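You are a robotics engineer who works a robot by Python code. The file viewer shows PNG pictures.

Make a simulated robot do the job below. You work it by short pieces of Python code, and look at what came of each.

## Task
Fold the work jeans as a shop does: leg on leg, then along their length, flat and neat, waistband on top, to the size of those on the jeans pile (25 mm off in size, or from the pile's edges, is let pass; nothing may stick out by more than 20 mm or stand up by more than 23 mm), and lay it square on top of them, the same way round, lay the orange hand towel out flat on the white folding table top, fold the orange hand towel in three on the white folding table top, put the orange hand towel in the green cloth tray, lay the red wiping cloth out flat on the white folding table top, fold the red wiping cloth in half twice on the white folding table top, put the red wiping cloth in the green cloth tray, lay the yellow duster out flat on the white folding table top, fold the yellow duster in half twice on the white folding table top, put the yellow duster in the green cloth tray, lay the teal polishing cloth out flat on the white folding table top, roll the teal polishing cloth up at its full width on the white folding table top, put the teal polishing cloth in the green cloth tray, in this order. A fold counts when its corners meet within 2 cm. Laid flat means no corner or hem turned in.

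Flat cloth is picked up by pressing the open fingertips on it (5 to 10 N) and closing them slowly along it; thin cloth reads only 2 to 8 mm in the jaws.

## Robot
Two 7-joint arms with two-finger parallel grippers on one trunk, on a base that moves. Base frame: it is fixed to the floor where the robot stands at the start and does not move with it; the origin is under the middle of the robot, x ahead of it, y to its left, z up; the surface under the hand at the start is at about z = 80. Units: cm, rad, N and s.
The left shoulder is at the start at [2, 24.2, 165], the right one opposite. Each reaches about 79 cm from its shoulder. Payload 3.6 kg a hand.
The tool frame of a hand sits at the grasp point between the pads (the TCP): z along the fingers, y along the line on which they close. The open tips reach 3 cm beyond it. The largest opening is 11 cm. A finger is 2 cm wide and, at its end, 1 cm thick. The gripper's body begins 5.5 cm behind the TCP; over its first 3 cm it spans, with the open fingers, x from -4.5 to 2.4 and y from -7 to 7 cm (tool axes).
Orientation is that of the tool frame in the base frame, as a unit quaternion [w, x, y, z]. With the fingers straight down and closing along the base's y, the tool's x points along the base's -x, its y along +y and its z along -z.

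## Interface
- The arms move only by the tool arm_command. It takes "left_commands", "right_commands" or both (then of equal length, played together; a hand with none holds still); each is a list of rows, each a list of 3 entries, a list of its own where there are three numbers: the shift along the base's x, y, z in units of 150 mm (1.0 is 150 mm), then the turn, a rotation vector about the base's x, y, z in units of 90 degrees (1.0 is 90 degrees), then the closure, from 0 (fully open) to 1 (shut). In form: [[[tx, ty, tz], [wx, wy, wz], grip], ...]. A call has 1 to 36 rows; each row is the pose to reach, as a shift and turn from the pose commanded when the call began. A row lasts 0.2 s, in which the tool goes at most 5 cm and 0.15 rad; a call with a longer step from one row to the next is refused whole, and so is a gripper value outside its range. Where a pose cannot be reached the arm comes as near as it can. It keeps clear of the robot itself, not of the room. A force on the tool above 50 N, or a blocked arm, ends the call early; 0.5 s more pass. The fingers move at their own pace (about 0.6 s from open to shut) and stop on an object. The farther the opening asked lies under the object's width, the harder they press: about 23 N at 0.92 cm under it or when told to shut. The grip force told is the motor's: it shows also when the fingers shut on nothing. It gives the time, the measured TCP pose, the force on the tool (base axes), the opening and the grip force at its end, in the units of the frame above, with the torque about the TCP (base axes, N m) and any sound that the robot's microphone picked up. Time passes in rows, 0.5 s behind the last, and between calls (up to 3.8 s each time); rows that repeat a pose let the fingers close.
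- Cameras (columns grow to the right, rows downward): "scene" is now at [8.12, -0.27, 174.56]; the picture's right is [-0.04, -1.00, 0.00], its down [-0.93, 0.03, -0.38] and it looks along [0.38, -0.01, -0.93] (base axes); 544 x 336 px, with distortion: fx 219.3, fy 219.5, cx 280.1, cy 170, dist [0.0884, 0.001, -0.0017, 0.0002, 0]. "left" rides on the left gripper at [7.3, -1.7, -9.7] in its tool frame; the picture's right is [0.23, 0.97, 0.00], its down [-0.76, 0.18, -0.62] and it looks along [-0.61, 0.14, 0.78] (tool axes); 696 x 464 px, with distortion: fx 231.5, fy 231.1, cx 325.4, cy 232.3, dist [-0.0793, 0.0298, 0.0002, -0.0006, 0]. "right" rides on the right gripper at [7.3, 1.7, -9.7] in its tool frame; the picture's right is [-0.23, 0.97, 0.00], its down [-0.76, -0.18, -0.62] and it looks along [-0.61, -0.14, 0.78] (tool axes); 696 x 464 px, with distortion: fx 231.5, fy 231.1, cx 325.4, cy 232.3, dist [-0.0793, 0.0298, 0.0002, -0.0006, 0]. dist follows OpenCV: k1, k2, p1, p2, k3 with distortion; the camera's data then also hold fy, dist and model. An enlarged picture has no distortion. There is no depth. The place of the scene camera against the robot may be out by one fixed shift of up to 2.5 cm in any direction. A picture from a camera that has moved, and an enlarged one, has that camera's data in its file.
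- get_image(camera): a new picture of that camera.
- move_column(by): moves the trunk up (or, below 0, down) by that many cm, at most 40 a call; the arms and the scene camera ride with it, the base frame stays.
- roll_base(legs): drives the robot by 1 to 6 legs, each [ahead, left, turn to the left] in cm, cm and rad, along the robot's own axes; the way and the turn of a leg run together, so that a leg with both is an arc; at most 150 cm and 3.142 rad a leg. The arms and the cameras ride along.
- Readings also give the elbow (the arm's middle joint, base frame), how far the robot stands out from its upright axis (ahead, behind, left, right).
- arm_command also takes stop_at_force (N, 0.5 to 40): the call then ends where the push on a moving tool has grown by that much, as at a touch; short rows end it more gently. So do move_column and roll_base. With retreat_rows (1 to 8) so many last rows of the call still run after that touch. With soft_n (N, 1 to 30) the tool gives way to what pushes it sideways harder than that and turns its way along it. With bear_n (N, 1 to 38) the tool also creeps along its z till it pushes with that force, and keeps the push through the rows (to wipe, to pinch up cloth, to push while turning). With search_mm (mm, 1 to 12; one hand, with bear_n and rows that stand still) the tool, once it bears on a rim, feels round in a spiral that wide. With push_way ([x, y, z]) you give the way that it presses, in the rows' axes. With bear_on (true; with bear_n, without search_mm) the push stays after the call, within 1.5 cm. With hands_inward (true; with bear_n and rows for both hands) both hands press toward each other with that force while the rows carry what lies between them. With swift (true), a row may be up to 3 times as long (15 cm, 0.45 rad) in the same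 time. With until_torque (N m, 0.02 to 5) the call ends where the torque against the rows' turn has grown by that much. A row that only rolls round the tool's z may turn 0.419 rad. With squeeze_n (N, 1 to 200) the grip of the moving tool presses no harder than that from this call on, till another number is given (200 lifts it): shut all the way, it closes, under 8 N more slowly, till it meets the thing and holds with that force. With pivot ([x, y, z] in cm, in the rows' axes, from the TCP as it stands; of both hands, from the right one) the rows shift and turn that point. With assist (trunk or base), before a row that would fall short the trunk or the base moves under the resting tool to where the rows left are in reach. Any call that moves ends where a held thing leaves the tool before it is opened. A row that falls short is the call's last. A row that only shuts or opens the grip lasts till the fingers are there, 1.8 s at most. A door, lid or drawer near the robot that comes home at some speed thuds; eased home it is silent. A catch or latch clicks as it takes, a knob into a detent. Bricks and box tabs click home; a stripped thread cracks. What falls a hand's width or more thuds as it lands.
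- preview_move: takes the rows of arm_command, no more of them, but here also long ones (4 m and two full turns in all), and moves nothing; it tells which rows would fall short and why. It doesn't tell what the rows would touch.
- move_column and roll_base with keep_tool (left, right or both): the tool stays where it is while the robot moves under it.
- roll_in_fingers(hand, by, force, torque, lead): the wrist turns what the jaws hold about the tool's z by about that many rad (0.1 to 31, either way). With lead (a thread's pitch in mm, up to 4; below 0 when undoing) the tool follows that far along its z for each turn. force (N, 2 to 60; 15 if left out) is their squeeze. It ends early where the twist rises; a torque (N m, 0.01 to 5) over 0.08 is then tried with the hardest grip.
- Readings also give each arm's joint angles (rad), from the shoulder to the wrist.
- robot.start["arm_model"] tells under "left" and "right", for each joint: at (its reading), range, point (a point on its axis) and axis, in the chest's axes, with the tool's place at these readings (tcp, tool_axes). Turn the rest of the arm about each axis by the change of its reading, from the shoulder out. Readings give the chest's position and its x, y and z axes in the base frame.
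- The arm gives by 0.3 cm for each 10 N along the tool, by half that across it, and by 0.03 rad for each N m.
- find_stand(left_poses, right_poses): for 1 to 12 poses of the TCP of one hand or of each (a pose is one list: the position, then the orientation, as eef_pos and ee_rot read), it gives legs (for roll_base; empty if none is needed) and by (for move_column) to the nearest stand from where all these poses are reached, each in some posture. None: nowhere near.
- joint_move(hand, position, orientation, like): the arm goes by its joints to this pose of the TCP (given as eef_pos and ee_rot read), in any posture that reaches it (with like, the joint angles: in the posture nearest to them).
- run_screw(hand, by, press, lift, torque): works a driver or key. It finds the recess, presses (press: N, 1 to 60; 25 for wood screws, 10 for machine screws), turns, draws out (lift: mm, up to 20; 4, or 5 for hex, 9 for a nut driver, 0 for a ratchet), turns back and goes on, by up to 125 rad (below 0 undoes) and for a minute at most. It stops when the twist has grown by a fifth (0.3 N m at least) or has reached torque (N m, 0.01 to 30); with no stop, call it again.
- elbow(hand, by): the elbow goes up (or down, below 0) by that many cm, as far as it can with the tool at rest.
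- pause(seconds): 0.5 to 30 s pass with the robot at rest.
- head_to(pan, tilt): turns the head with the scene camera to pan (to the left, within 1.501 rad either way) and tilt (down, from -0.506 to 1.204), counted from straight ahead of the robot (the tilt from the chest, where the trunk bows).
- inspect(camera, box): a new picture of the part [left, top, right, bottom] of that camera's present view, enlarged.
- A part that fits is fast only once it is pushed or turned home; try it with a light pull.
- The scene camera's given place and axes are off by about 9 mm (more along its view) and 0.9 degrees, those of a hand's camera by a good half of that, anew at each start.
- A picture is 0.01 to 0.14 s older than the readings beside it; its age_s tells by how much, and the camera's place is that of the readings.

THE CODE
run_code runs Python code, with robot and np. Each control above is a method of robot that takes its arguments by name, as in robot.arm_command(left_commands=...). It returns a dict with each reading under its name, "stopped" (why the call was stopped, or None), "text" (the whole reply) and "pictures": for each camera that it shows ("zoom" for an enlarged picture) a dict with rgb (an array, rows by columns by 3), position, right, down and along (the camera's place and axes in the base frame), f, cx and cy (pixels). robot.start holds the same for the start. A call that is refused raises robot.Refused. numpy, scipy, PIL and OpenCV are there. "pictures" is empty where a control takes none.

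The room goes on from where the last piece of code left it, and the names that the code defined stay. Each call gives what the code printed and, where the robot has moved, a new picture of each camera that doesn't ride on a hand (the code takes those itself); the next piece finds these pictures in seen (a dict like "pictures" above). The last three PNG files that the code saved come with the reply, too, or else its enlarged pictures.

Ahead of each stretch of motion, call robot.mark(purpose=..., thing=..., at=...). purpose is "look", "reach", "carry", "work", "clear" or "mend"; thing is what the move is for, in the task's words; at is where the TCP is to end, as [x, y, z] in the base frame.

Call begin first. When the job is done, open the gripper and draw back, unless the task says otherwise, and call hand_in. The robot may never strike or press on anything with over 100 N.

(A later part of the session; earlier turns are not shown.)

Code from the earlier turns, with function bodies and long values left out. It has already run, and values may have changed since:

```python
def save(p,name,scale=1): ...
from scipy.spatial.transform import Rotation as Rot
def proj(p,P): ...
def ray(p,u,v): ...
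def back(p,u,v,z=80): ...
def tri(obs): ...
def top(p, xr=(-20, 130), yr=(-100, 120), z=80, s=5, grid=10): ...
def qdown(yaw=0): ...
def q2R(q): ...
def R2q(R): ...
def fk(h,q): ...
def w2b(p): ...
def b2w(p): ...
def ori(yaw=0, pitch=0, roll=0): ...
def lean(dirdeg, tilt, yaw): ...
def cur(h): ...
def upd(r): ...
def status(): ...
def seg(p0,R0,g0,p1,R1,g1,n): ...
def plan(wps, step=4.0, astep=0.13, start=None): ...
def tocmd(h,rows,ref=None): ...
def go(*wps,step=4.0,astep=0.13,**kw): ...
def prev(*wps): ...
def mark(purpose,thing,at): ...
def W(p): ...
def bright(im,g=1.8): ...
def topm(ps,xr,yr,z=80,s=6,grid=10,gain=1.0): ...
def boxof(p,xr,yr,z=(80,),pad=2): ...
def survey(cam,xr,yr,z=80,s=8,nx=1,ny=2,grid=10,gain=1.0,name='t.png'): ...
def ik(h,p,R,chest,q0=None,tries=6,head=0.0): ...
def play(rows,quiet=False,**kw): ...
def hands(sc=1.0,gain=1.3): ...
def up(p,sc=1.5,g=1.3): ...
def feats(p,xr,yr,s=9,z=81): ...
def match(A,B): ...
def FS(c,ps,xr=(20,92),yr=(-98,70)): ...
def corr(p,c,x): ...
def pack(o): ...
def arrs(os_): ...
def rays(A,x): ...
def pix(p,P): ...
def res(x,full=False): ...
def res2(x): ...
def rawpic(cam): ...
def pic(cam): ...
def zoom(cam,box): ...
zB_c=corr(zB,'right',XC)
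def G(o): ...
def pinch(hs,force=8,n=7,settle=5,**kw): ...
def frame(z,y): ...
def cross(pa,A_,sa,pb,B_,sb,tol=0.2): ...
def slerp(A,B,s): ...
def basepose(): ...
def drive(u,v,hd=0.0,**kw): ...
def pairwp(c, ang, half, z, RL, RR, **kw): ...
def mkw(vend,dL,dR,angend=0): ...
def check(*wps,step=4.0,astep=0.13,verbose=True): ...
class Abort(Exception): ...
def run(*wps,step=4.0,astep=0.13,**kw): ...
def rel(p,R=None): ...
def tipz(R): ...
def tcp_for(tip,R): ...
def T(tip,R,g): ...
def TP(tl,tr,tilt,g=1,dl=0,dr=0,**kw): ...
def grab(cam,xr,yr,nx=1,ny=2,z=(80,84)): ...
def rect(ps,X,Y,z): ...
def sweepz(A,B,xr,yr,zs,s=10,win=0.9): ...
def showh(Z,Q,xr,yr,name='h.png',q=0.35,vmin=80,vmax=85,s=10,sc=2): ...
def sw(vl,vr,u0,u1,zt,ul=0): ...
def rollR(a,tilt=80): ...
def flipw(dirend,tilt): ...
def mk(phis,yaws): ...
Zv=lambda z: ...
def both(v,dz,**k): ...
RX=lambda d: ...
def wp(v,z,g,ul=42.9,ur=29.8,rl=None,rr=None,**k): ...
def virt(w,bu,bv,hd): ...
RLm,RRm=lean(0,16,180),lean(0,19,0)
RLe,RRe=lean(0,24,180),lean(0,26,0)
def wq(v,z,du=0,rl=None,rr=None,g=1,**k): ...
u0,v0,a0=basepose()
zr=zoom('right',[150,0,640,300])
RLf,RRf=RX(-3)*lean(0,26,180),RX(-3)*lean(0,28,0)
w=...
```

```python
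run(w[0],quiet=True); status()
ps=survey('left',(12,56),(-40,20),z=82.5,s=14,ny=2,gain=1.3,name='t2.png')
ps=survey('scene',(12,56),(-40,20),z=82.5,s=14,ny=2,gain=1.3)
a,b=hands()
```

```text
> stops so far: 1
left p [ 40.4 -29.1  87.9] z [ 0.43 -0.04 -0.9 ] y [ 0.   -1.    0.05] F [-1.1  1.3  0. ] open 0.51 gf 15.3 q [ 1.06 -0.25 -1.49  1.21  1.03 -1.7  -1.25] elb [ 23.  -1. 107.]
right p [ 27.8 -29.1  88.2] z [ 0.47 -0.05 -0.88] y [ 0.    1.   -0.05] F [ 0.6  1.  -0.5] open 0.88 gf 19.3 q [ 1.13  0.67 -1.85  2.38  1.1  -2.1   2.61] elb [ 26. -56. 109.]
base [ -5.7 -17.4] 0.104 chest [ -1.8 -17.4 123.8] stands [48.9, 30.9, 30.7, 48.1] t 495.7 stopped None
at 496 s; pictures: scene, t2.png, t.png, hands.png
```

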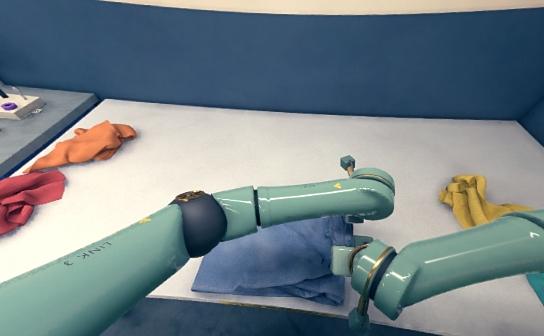

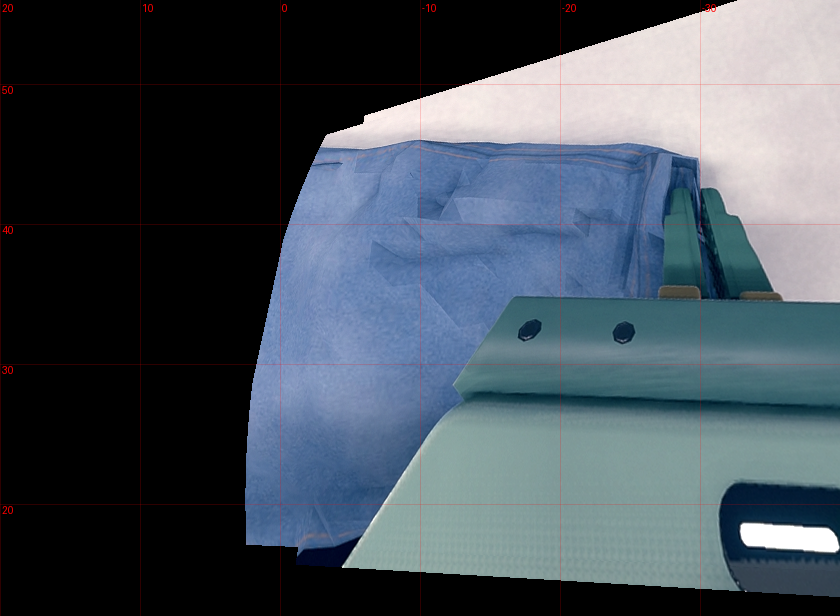

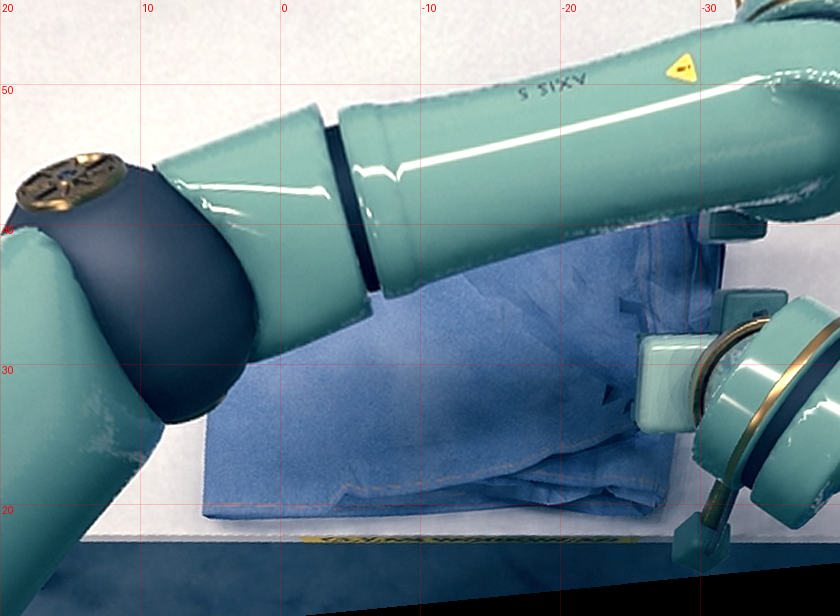

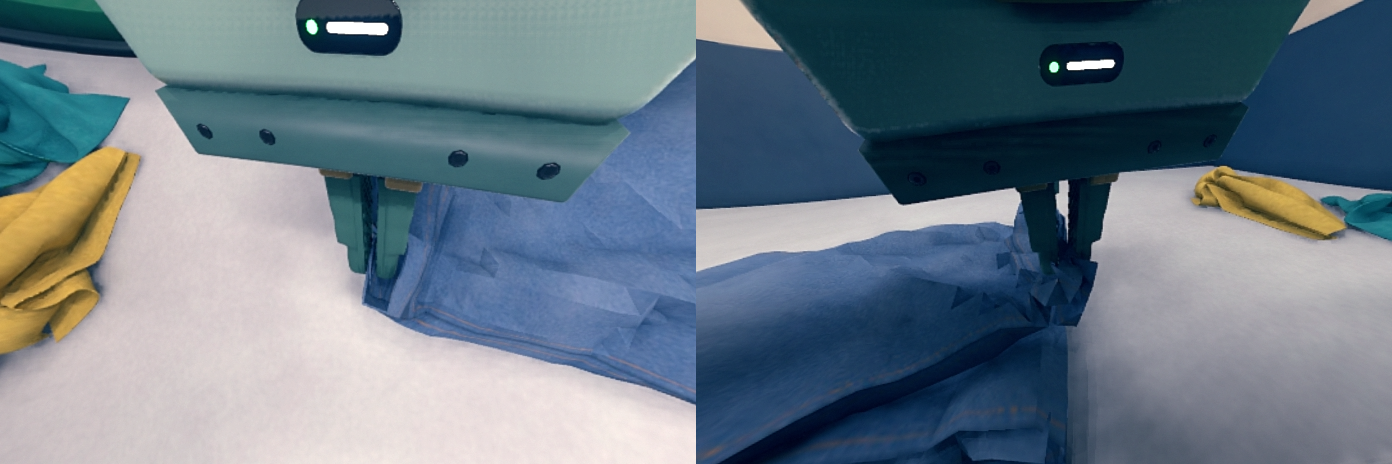

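```python
mark('clear','work jeans',(32,-36,97))
w=[wq(-29.7,85.0,-1.3,RLf,RRf,g=G(2.0),n=3),wq(-33,84.6,-1.3,RX(-7)*RLf,RX(-7)*RRf,g=G(2.0),step=1.2),
   dict(left=T((44,-32,93),RX(-9)*lean(0,24,180),G(2)),right=T((31,-36,91),RX(-9)*lean(0,20,0),G(2)),step=3),
   dict(left=T((52,-14,99),lean(0,15,180),G(2)),right=T((36,-44,97),RX(10)*lean(0,10,-20),G(2)),step=4)]
run(*w)
ps=survey('scene',(12,56),(-40,20),z=83,s=14,ny=2,gain=1.3)
a,b=hands()
```

```text
> stops so far: 1
left p [ 51.3 -13.9 102.1] z [ 0.26 -0.   -0.97] y [-0. -1.  0.] F [-0.1 -0.3  0.7] open 2.02 gf 0.0 q [ 1.35 -0.01 -1.14  1.17  1.56 -2.03 -1.56] elb [ 28.   8. 115.]
right p [ 35.6 -44.5  99.8] z [ 0.18  0.17 -0.97] y [0.34 0.91 0.22] F [ 1.1 -0.7 -0.4] open 2.0 gf 0.0 q [ 1.36  1.39 -1.43  2.27  1.78 -1.46  1.8 ] elb [ 14. -71. 121.]
base [ -5.7 -17.4] 0.104 chest [ -1.8 -17.4 123.8] stands [64.0, 30.9, 30.4, 61.0] t 499.4 stopped None
at 499 s; pictures: scene, t.png, hands.png
```

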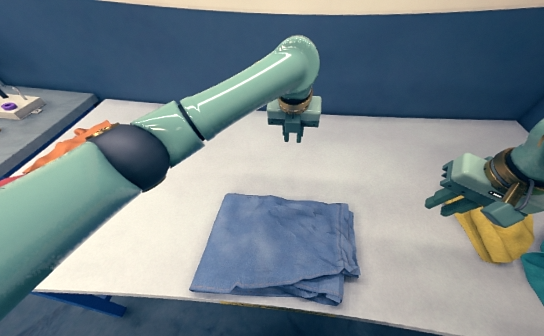

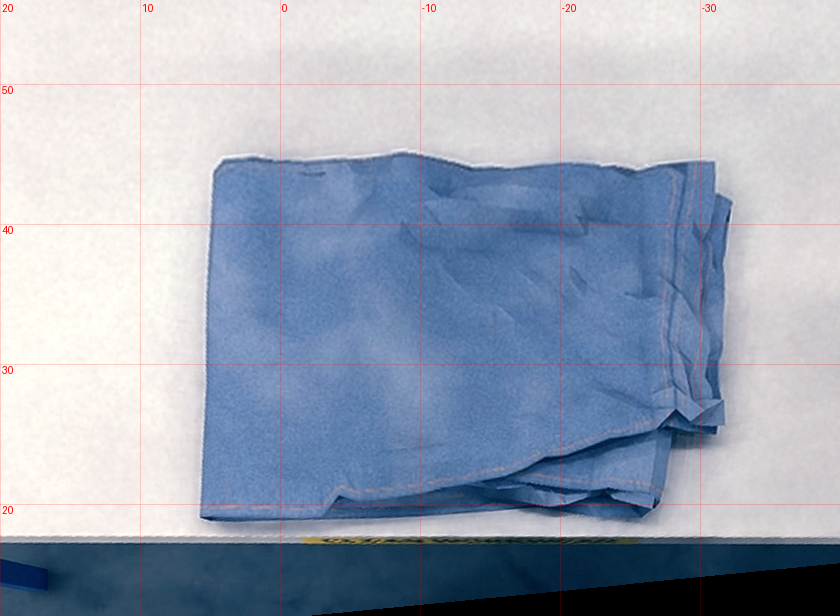

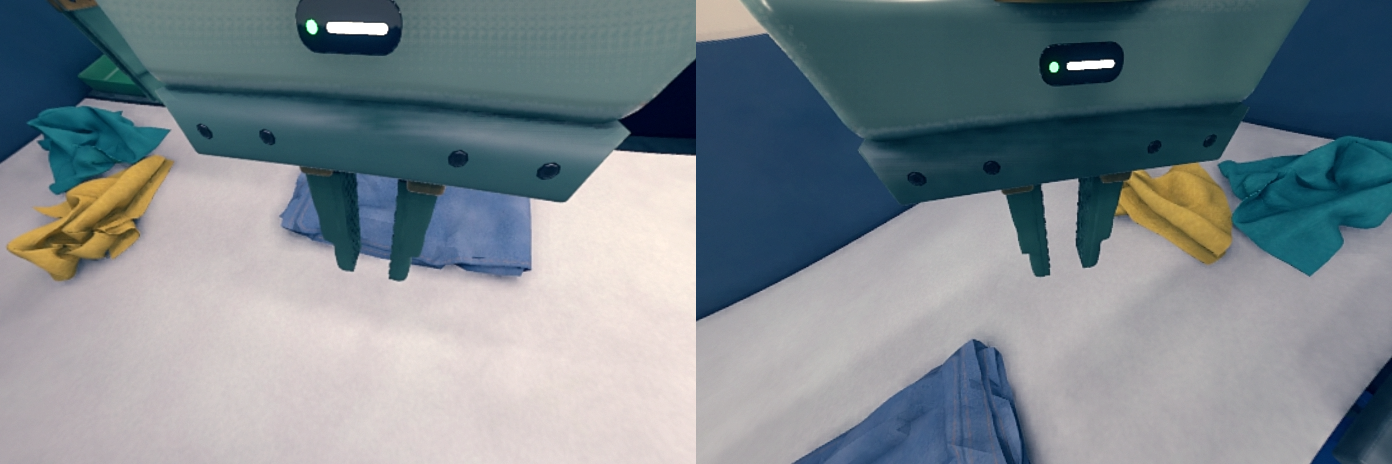

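```python
xr,yr=(16,50),(-36,10)
A=grab('right',xr,yr,1,2,(80,86)); B=grab('left',xr,yr,1,2,(80,86)); C=grab('scene',xr,yr,1,2,(80,86))
Z,Q=sweepz(A,C,xr,yr,np.arange(79.8,89,0.15)); showh(Z,Q,xr,yr,'h.png',vmin=80,vmax=88)
p=pic('scene'); zs=zoom('scene',boxof(p,(17,48),(-34,8),(80,86))); up(zs,2,1.3).save('a.png')
topm([zB_c],(-78,-36),(-102,-52),z=84.3,s=14,gain=1.3).save('t.png')
```

```text
at 499 s; pictures: h.png, a.png, t.png
```

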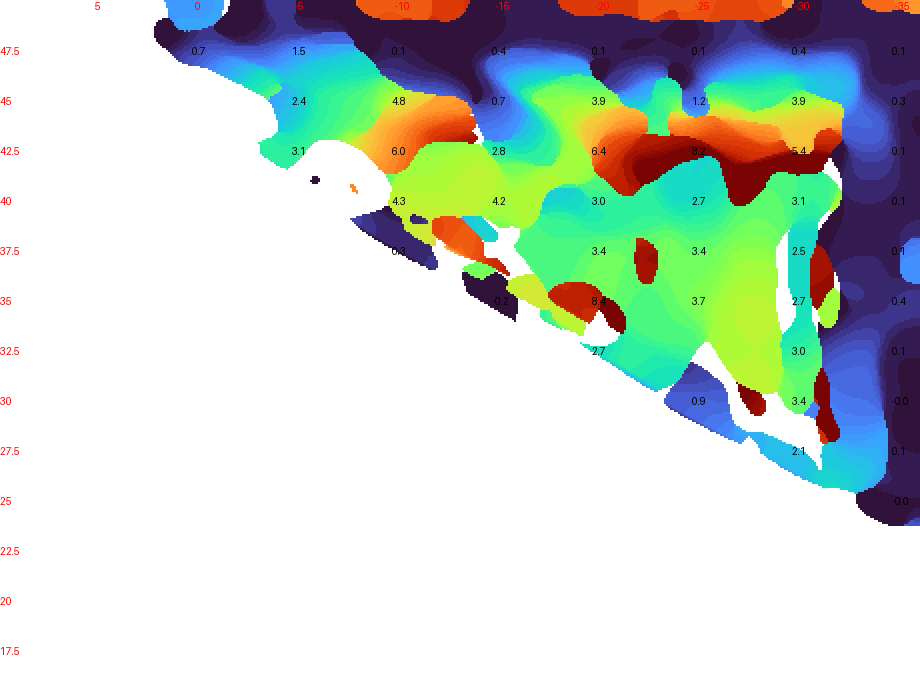

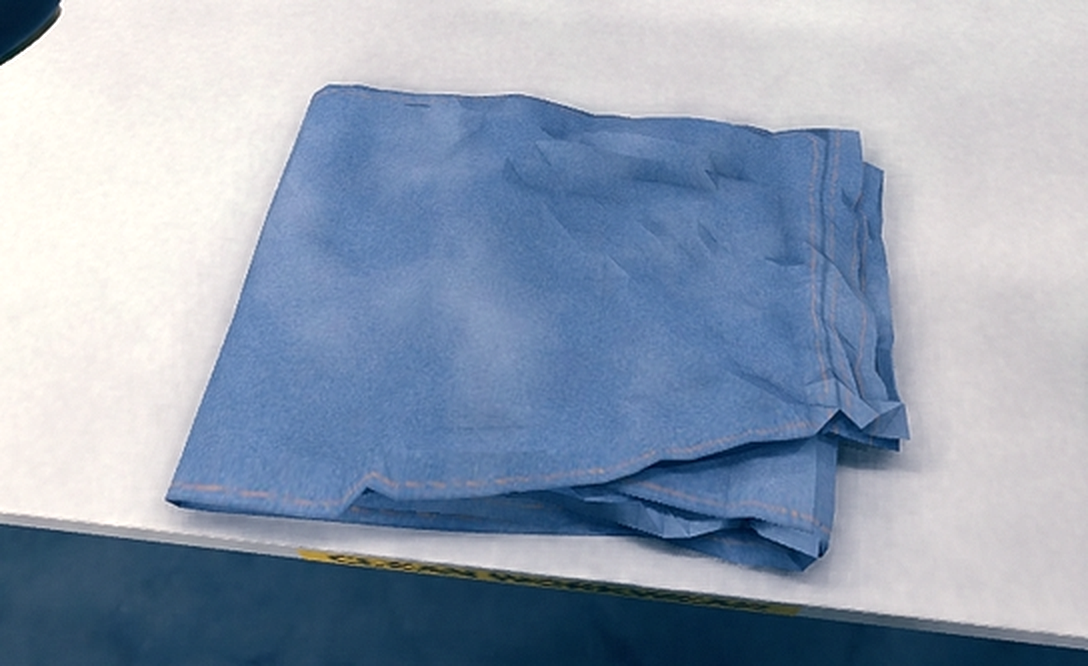

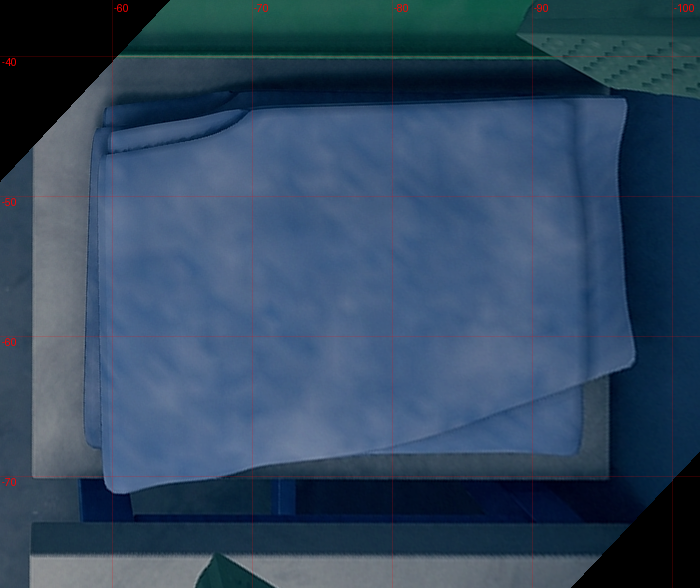

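```python
Rz=lambda d: Rot.from_euler('z',d,degrees=True)
def spin(th,cu,cv,z=83.3,g=G(2.5),**k):
    c=np.array([cu,cv,z]); r=Rz(th)
    return dict(left=T(c+r.apply([0,6.2,0]),ori(180+th),g),right=T(c+r.apply([0,-11.0,0]),ori(th),g),**k)
def cen(th):
    t=np.radians(th); return 19-3*(th/92)**2+13*np.cos(t)+18.5*np.sin(t), -13.2+6*th/92
path=[spin(th,*cen(th),step=2.5,astep=0.1) for th in np.linspace(11.5,92,8)]
pull=spin(92,28.4,-7.2,step=2)
print(check(spin(0,32,-13.2,90),spin(0,32,-13.2),*path,pull))
print([np.round(cen(t),1) for t in (0,23,46,69,92)])
```

```text
True
[array([ 32. , -13.2]), array([ 38. , -11.7]), array([ 40.6, -10.2]), array([39.2, -8.7]), array([34. , -7.2])]
at 499 s; pictures: scene
```

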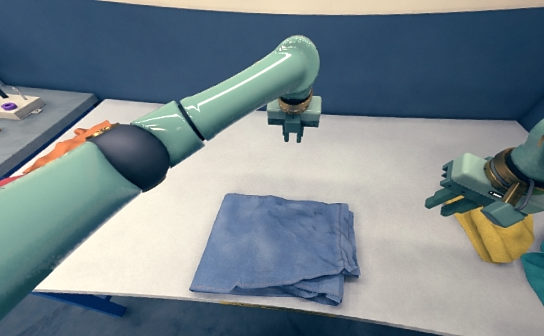

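```python
mark('reach','work jeans (folded)',(32,-15,87))
run(spin(0,32,-13.2,92,step=4),quiet=True)
xr,yr=(16,50),(-36,10)
A=grab('right',xr,yr,1,2,(80,86)); B=grab('left',xr,yr,1,2,(80,86))
run(spin(0,32,-13.2,84.3,step=3),quiet=True)
mark('carry','work jeans (slide to the table edge)',(28,-7,86))
go(dict(left=(),right=(),n=6),bear_n=7)
zt_=(cur('left')[0][2]+cur('right')[0][2])/2-3; print('tip z',cur('left')[0][2]-3,cur('right')[0][2]-3)
def spin2(th,cu,cv,**k):
    w=spin(th,cu,cv,**k)
    for h in('left','right'): w[h][0][2]=ZP[h]
    return w
ZP={h:cur(h)[0][2] for h in('left','right')}
go(*[spin2(th,*cen(th),step=2.0,astep=0.07) for th in (11.5,23,34.5)],bear_n=7)
ps=survey('scene',(12,66),(-45,20),z=83,s=12,ny=2,gain=1.3)
a,b=hands()
```

```text
> stops so far: 1
  > stops so far: 1
  > stops so far: 1
left p [32.3 -6.9 86.5] z [-0.   -0.01 -1.  ] y [-0.   -1.    0.01] F [-0.3  0.1  1.5] open 2.41 gf 0.1 q [ 0.93  0.4  -1.29  1.81  1.6  -2.06 -1.28] elb [ 19.  19. 104.]
right p [ 31.9 -24.   85.8] z [ 0.   -0.01 -1.  ] y [ 0.    1.   -0.01] F [0.4 0.7 1. ] open 2.51 gf 0.0 q [ 1.24  0.55 -1.7   1.94  1.59 -1.67  2.08] elb [ 30. -52. 111.]
base [ -5.7 -17.4] 0.104 chest [ -1.9 -17.3 124.1] stands [49.0, 30.9, 40.2, 44.1] t 504.2 stopped None
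tip z 83.46 82.81
  > stops so far: 1
left p [36.1 -5.8 85.6] z [ 0.  0. -1.] y [ 0.57 -0.82 -0.  ] F [-0.5 -1.   4.5] open 2.41 gf 0.1 q [ 0.96  0.37 -1.26  1.65  1.58 -2.   -0.83] elb [ 20.  18. 105.]
right p [ 45.9 -19.9  85. ] z [-0.01 -0.   -1.  ] y [-0.57  0.82  0.  ] F [-2.7 -0.1  4.3] open 2.51 gf 0.1 q [ 1.25  0.27 -1.55  1.24  1.7  -1.62  0.99] elb [ 31. -43. 111.]
base [ -5.7 -17.4] 0.104 chest [ -1.9 -17.3 123.9] stands [56.7, 30.9, 39.7, 36.3] t 506.6 stopped None
at 507 s; pictures: scene, t.png, hands.png
```

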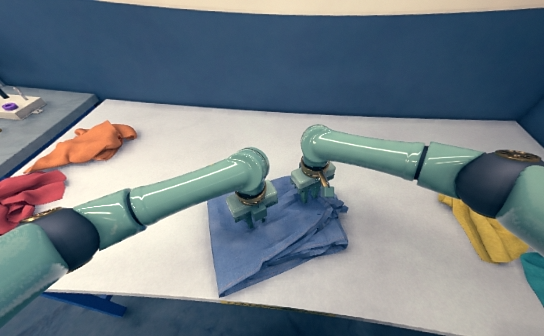

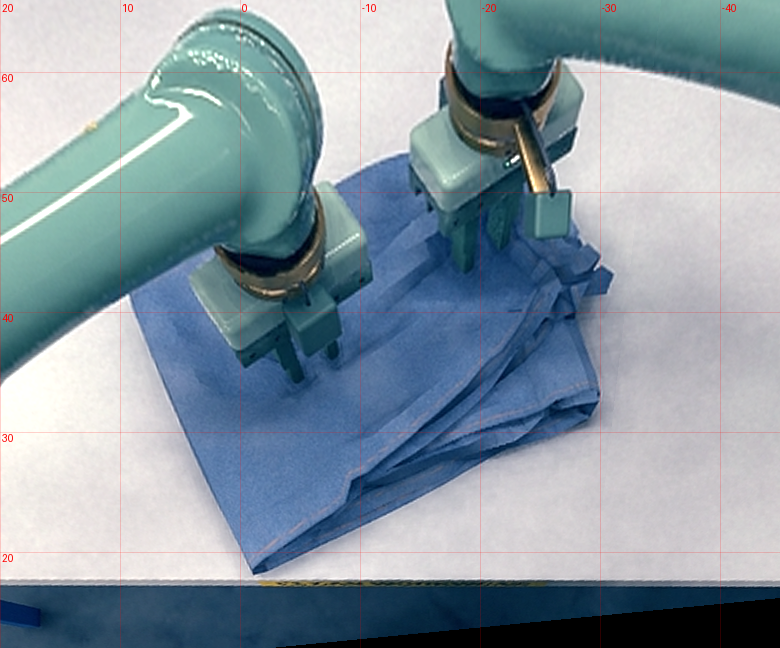

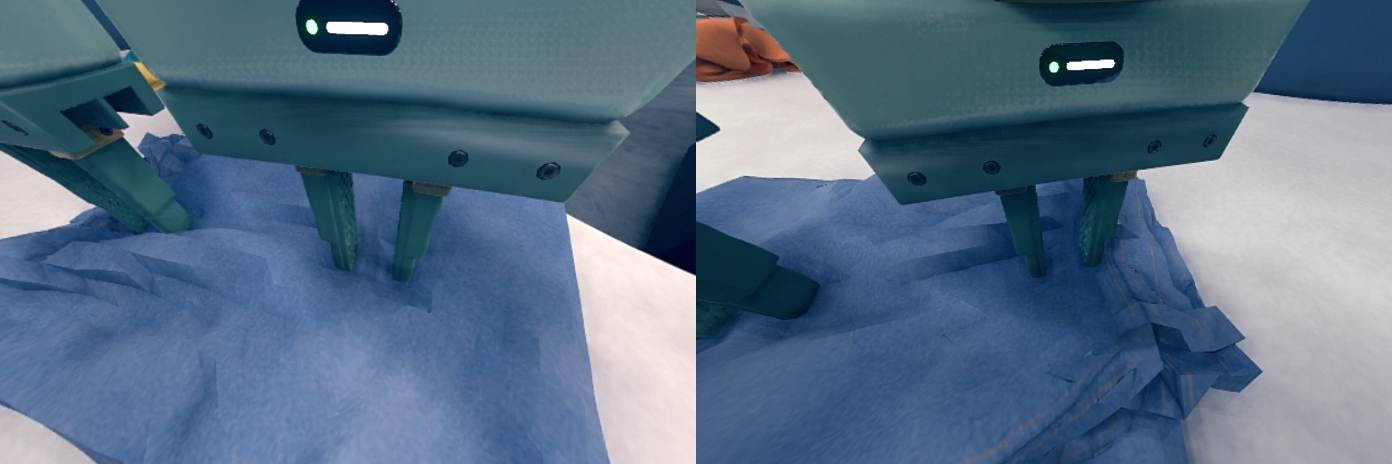

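```python
p=pic('scene'); zs=zoom('scene',boxof(p,(17,52),(-34,10),(80,86))); up(zs,2,1.3).save('a.png')
Z,Q=sweepz(A,B,xr,yr,np.arange(79.8,89,0.15)); showh(Z,Q,xr,yr,'h.png',vmin=80,vmax=88)
ps=survey('left',(30,66),(-35,20),z=83,s=12,ny=2,gain=1.3,name='t2.png')
```

```text
at 507 s; pictures: a.png, h.png, t2.png
```

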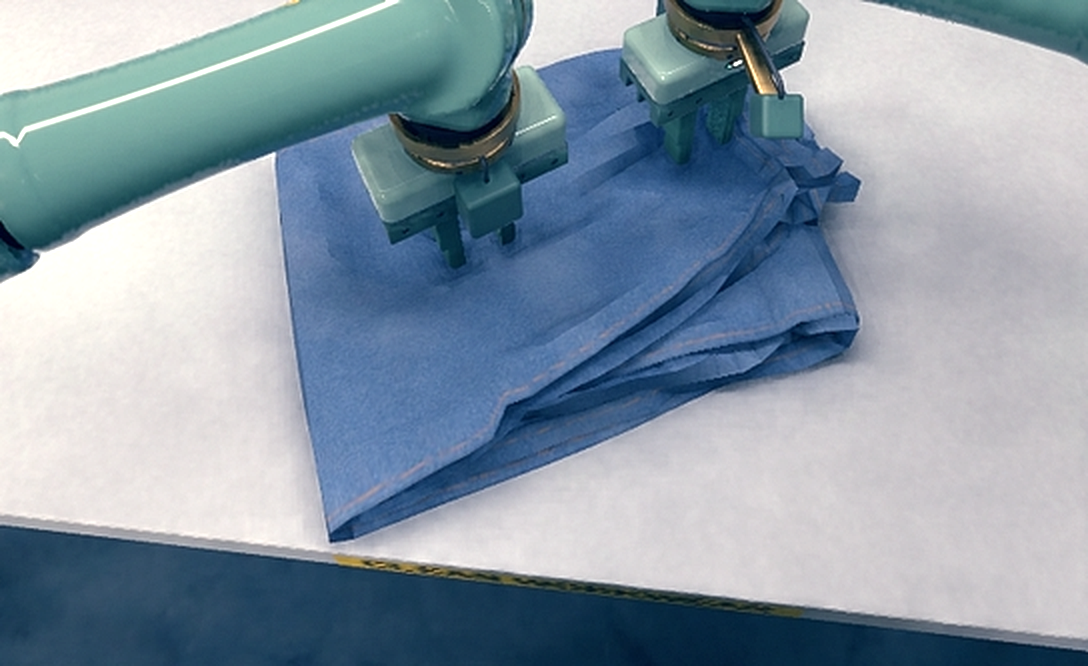

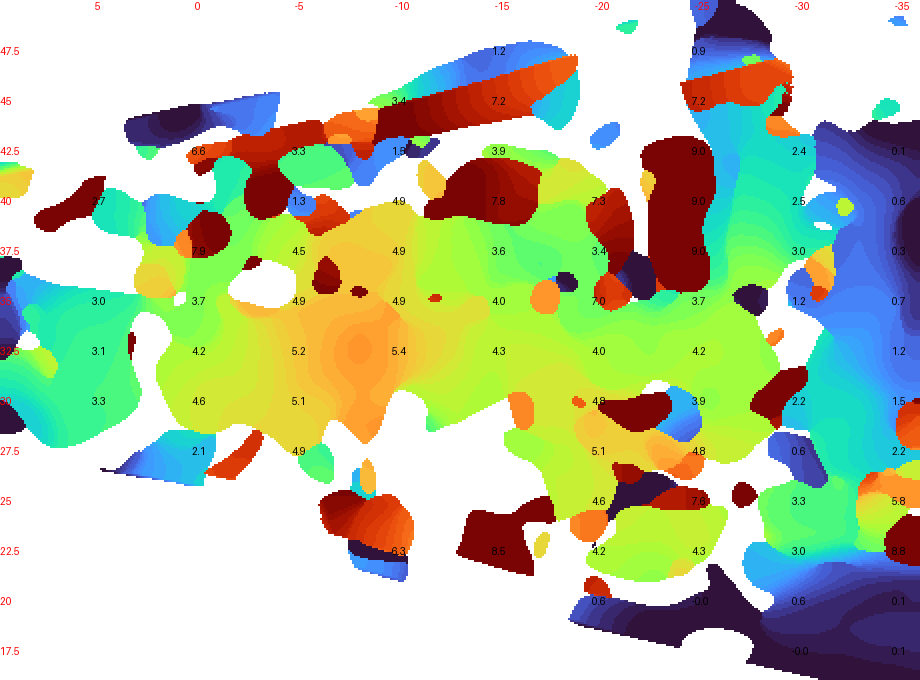

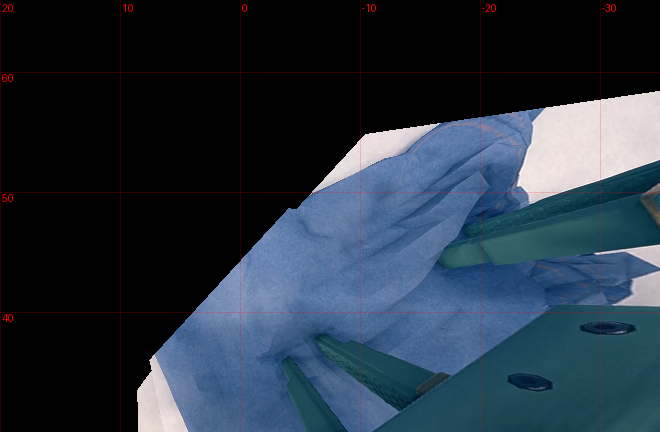

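```python
mark('mend','work jeans (slide waist layers back)',(42,-22.8,85.5))
pl,_=cur('left'); pr,_=cur('right')
run(dict(left=((36.0,-6.0,85.5),ori(180+33),G(2.5)),right=((45.3,-20.4,85.45),ori(33),G(2.5)),n=2),
    dict(left=((35.4,-7.0,85.5),ori(180+24),G(2.5)),right=((41.8,-22.9,85.5),ori(24),G(2.5)),step=1.0),dict(left=(),right=(),n=2))
p=pic('scene'); zs=zoom('scene',boxof(p,(17,52),(-34,10),(80,86))); up(zs,2,1.3).save('a.png')
ps=survey('scene',(12,66),(-45,20),z=83,s=12,ny=2,gain=1.3)
a,b=hands()
```

```text
> stops so far: 1
left p [35.6 -6.7 85.6] z [-0.  0. -1.] y [ 0.41 -0.91 -0.  ] F [1.6 1.6 3.7] open 2.43 gf 0.3 q [ 0.96  0.35 -1.27  1.66  1.58 -2.   -0.97] elb [ 20.  18. 104.]
right p [ 41.8 -23.   85.1] z [ 0.    0.01 -1.  ] y [-0.41  0.91  0.  ] F [1.4 1.7 2.5] open 2.51 gf 0.1 q [ 1.24  0.44 -1.59  1.54  1.66 -1.62  1.32] elb [ 30. -49. 111.]
base [ -5.7 -17.4] 0.104 chest [ -1.8 -17.3 123.9] stands [52.0, 30.9, 39.0, 41.1] t 508.8 stopped None
at 509 s; pictures: scene, a.png, t.png, hands.png
```

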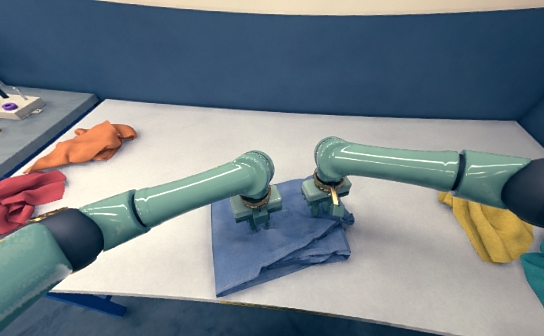

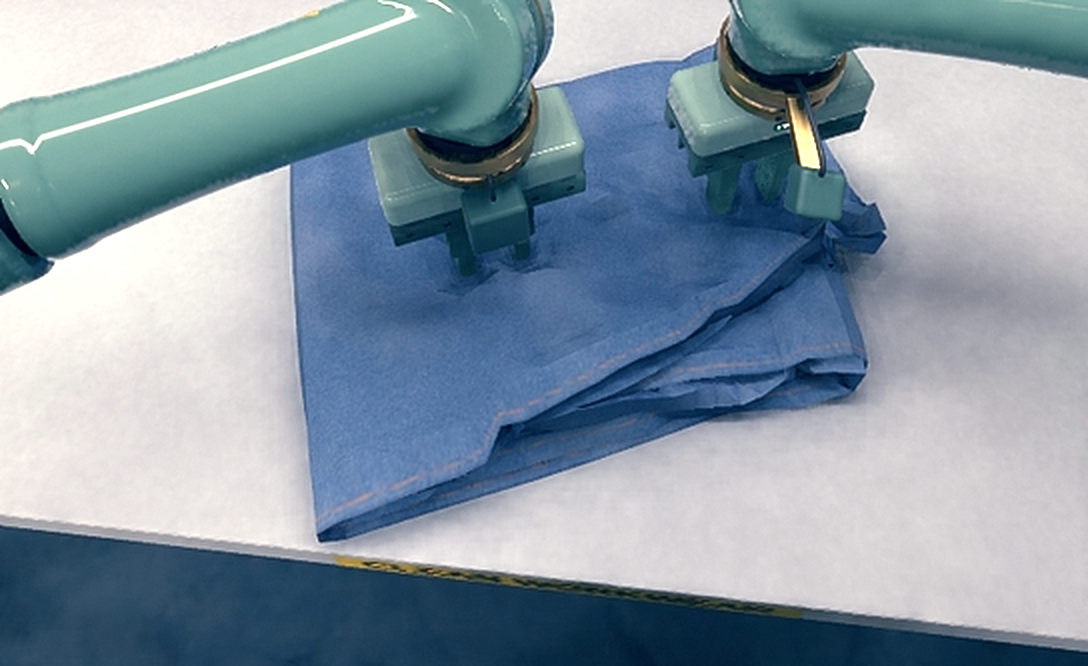

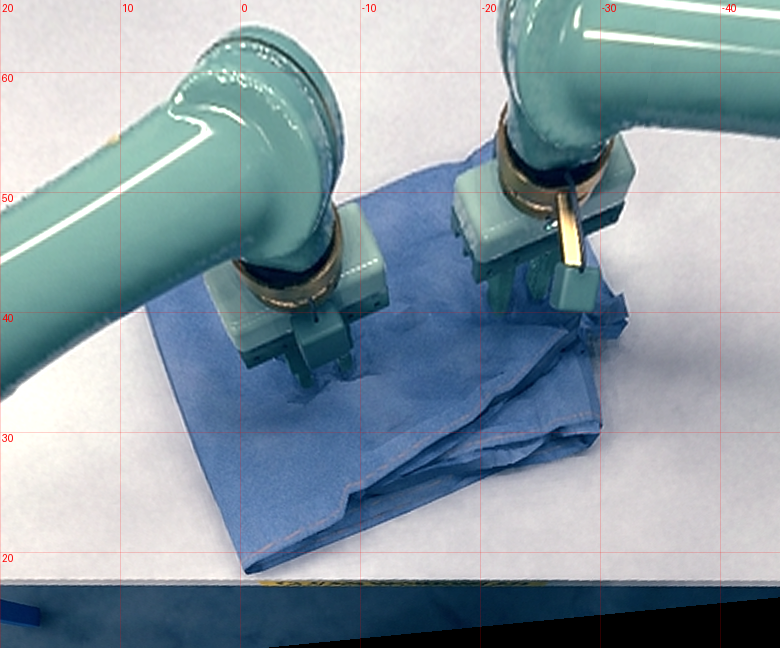

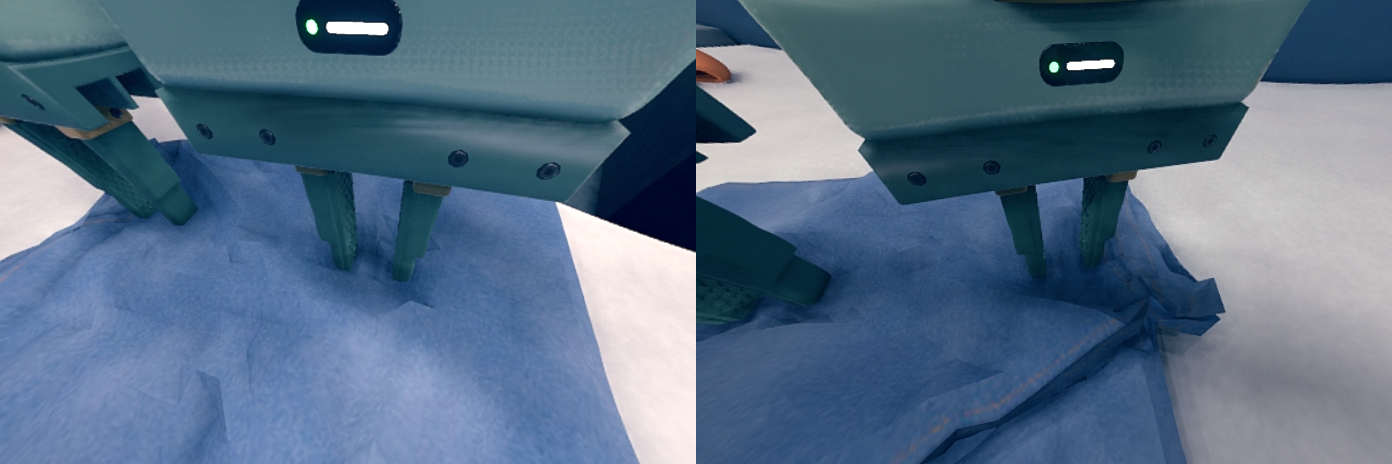

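```python
mark('carry','work jeans (slide to the table edge)',(28,-9,86))
go(dict(left=(),right=(),n=10),bear_n=11,quiet=True); status()
P0={h:cur(h) for h in('left','right')}; C0=np.array([36.9,-13.5,0])
def rig(ph,c=None,**k):
    c=np.r_[np.array(cen(20+ph))+[-0.5,-1.6],0] if c is None else np.r_[c,0]
    return dict({h:(c+Rz(ph).apply(P0[h][0]-C0),Rz(ph)*P0[h][1],G(2.5)) for h in P0},**k)
go(*[rig(ph,step=2.0,astep=0.07) for ph in (9,18,27,36)],bear_n=10)
p=pic('scene'); zs=zoom('scene',boxof(p,(17,60),(-34,14),(80,86))); up(zs,2,1.3).save('a.png')
ps=survey('scene',(12,66),(-45,20),z=83,s=12,ny=2,gain=1.3)
```

```text
> stops so far: 1
left p [35.6 -7.  85.2] z [ 0.  0. -1.] y [ 0.41 -0.91 -0.  ] F [2.1 2.3 9.3] open 2.43 gf 0.0 q [ 0.96  0.35 -1.27  1.65  1.56 -1.99 -0.98] elb [ 20.  17. 104.]
right p [ 41.8 -23.   84.6] z [ 0.01  0.   -1.  ] y [-0.41  0.91 -0.  ] F [ 0.8  1.1 11.5] open 2.52 gf 0.0 q [ 1.23  0.43 -1.59  1.52  1.64 -1.61  1.31] elb [ 30. -49. 111.]
base [ -5.7 -17.4] 0.104 chest [ -2.  -17.3 123.9] stands [51.9, 30.9, 38.9, 40.9] t 511.0 stopped None
  > stops so far: 1
left p [35.2 -6.6 85.2] z [ 0.01 -0.01 -1.  ] y [ 0.87 -0.5   0.01] F [3.7 1.6 9.9] open 2.42 gf 0.1 q [ 0.95  0.37 -1.28  1.68  1.55 -1.98 -0.36] elb [ 19.  18. 104.]
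right p [ 49.5 -16.1  84.7] z [ 0.01 -0.   -1.  ] y [-0.86  0.5  -0.01] F [-0.6 -2.4  9.3] open 2.52 gf 0.0 q [ 1.25  0.06 -1.49  0.88  1.68 -1.61  0.39] elb [ 31. -37. 111.]
base [ -5.7 -17.4] 0.104 chest [ -1.9 -17.3 124. ] stands [60.9, 30.9, 39.4, 30.3] t 514.0 stopped None
at 514 s; pictures: scene, a.png, t.png
```

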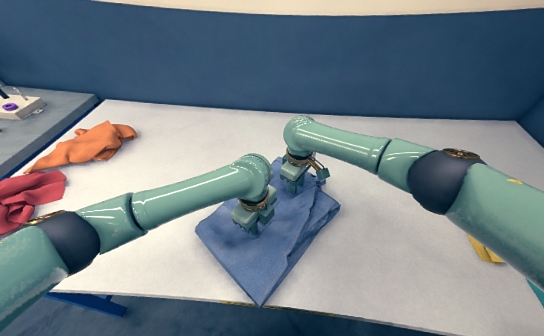

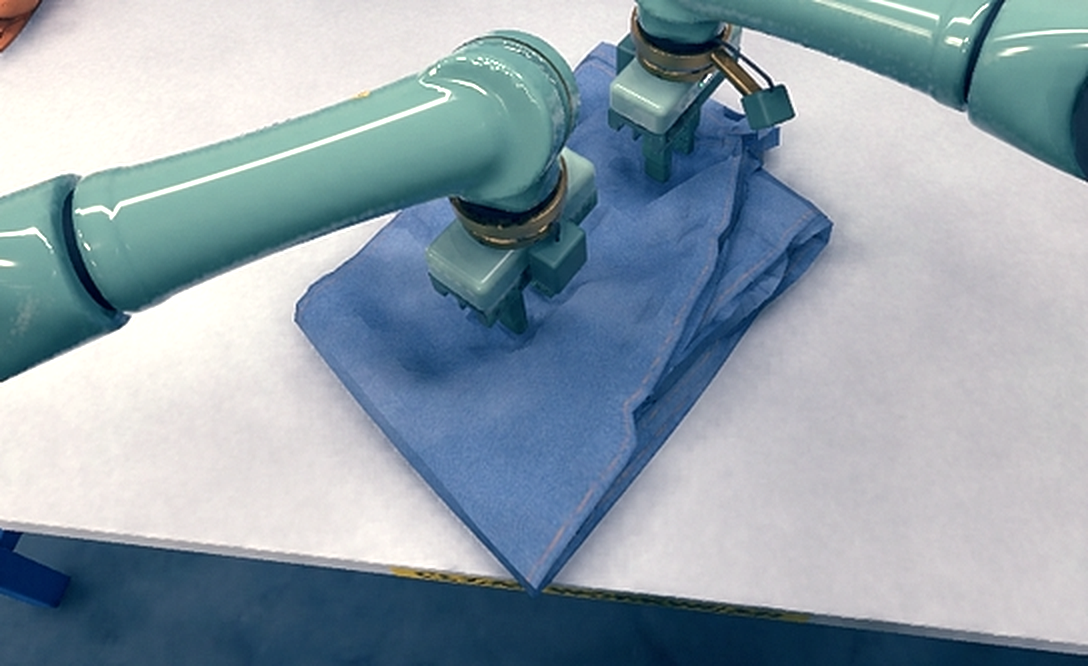

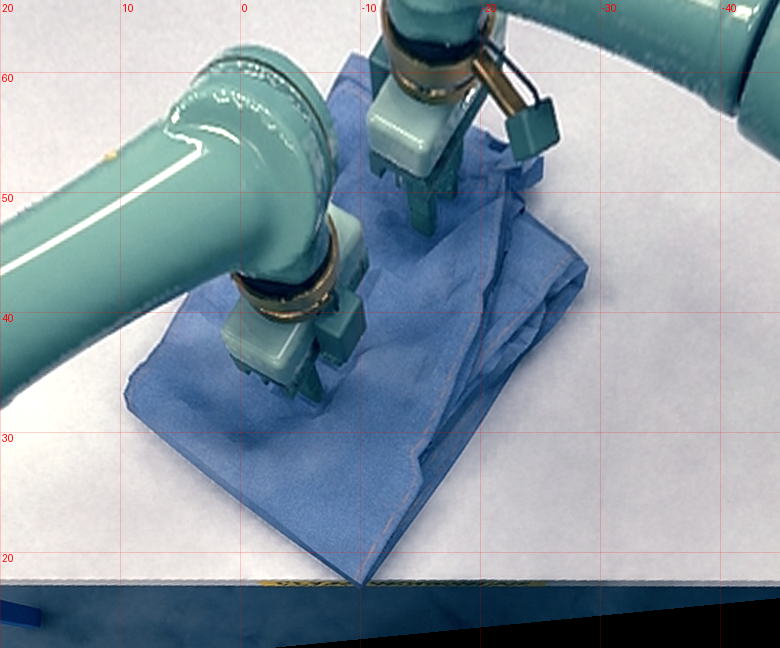

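```python
def rig2(ph,c,**k): return rig(ph,c=c,**k)
w=[rig2(46,(39.3,-10.3),step=2,astep=0.07),rig2(56,(38.2,-9.6),step=2,astep=0.07),rig2(66,(36.5,-9.0),step=2,astep=0.07),rig2(76,(34.3,-8.5),step=2,astep=0.07)]
if check(*w): go(*w,bear_n=10)
p=pic('scene'); zs=zoom('scene',boxof(p,(14,58),(-26,10),(80,86))); up(zs,2,1.3).save('a.png')
ps=survey('scene',(8,62),(-40,25),z=82,s=12,ny=2,gain=1.3)
```

```text
> stops so far: 1
left p [27.7 -8.1 85.2] z [ 0.  0. -1.] y [0.98 0.18 0.  ] F [ 3.5  1.2 12. ] open 2.47 gf 0.8 q [ 0.91  0.41 -1.38  1.93  1.55 -2.04  0.6 ] elb [ 18.  19. 103.]
right p [44.9 -5.9 84.7] z [-0.    0.01 -1.  ] y [-0.98 -0.18 -0.  ] F [ 2.5 -2.2 11.2] open 2.52 gf 0.0 q [ 1.22 -0.21 -1.47  0.7   1.62 -1.61 -0.23] elb [ 28. -29. 111.]
base [ -5.7 -17.4] 0.104 chest [ -1.9 -17.3 124. ] stands [57.2, 30.9, 40.2, 30.5] t 516.9 stopped None
at 517 s; pictures: scene, a.png, t.png
```

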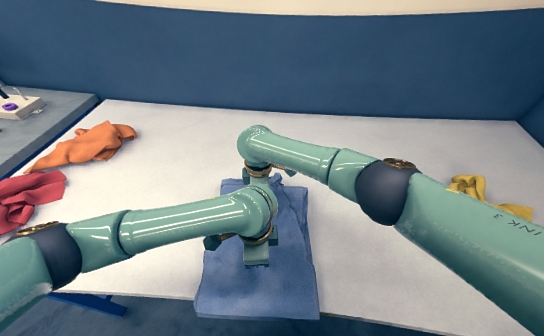

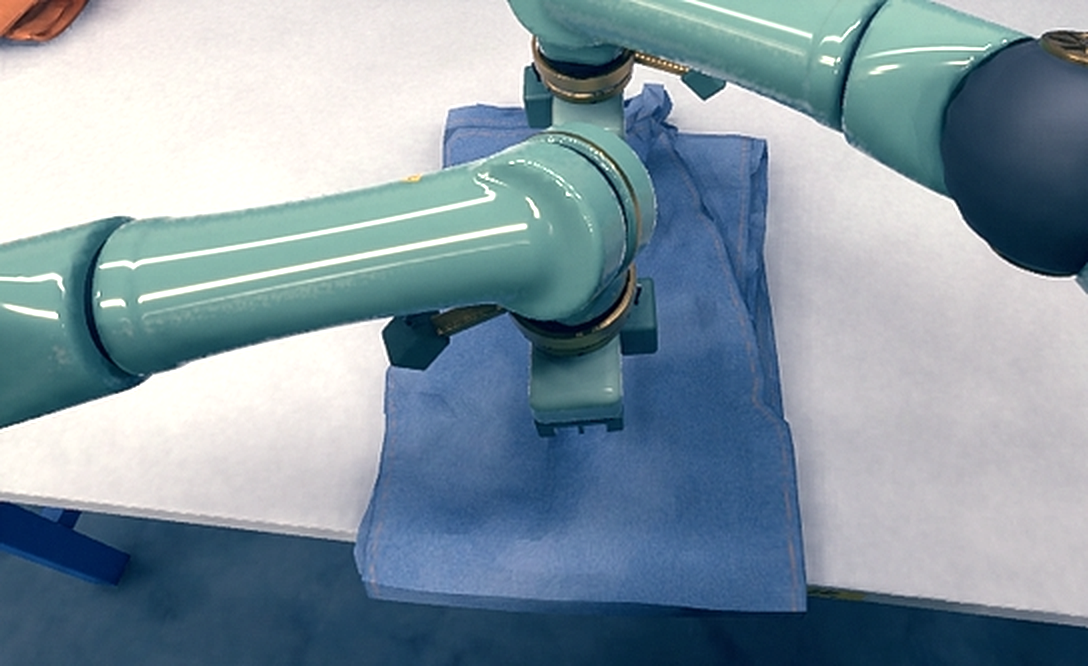

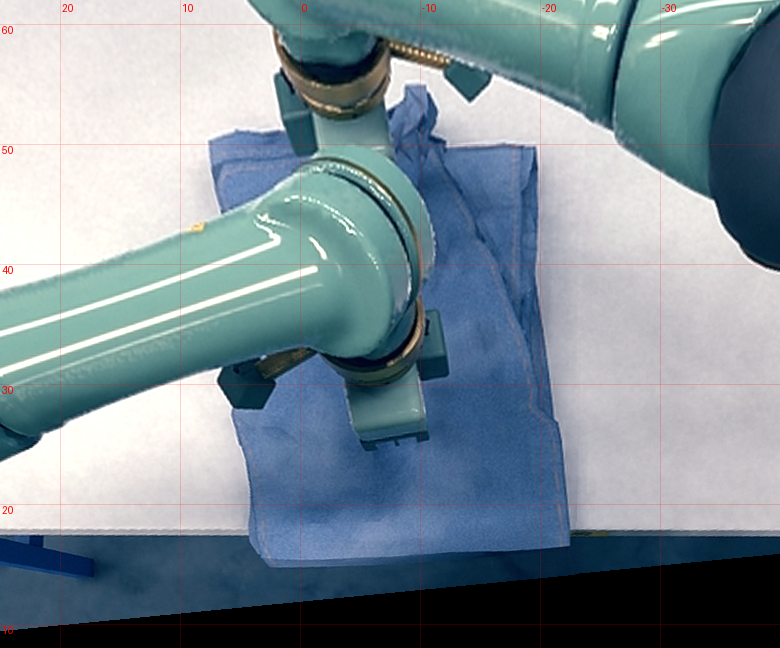

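```python
w=[rig2(72,(28.6,-8.5),step=1.5,astep=0.07)]
if check(*w): go(*w,bear_n=10)
p=pic('scene'); zs=zoom('scene',boxof(p,(6,52),(-26,10),(78,86))); up(zs,2,1.3).save('a.png')
ps=survey('scene',(4,58),(-40,25),z=82,s=12,ny=2,gain=1.3)
a,b=hands()
```

```text
> stops so far: 1
left p [21.8 -7.8 85.2] z [ 0.  0. -1.] y [0.99 0.11 0.  ] F [ 2.5  1.1 10.8] open 2.47 gf 0.4 q [ 0.87  0.47 -1.47  2.11  1.52 -2.08  0.7 ] elb [ 16.  21. 103.]
right p [39.  -6.7 84.6] z [ 0.01  0.02 -1.  ] y [-0.99 -0.1  -0.01] F [ 3.6  0.7 10.2] open 2.52 gf 0.0 q [ 1.18 -0.04 -1.53  1.14  1.6  -1.68  0.16] elb [ 29. -34. 109.]
base [ -5.7 -17.4] 0.104 chest [ -1.8 -17.3 124. ] stands [51.2, 30.9, 41.5, 30.2] t 518.3 stopped None
at 518 s; pictures: scene, a.png, t.png, hands.png
```

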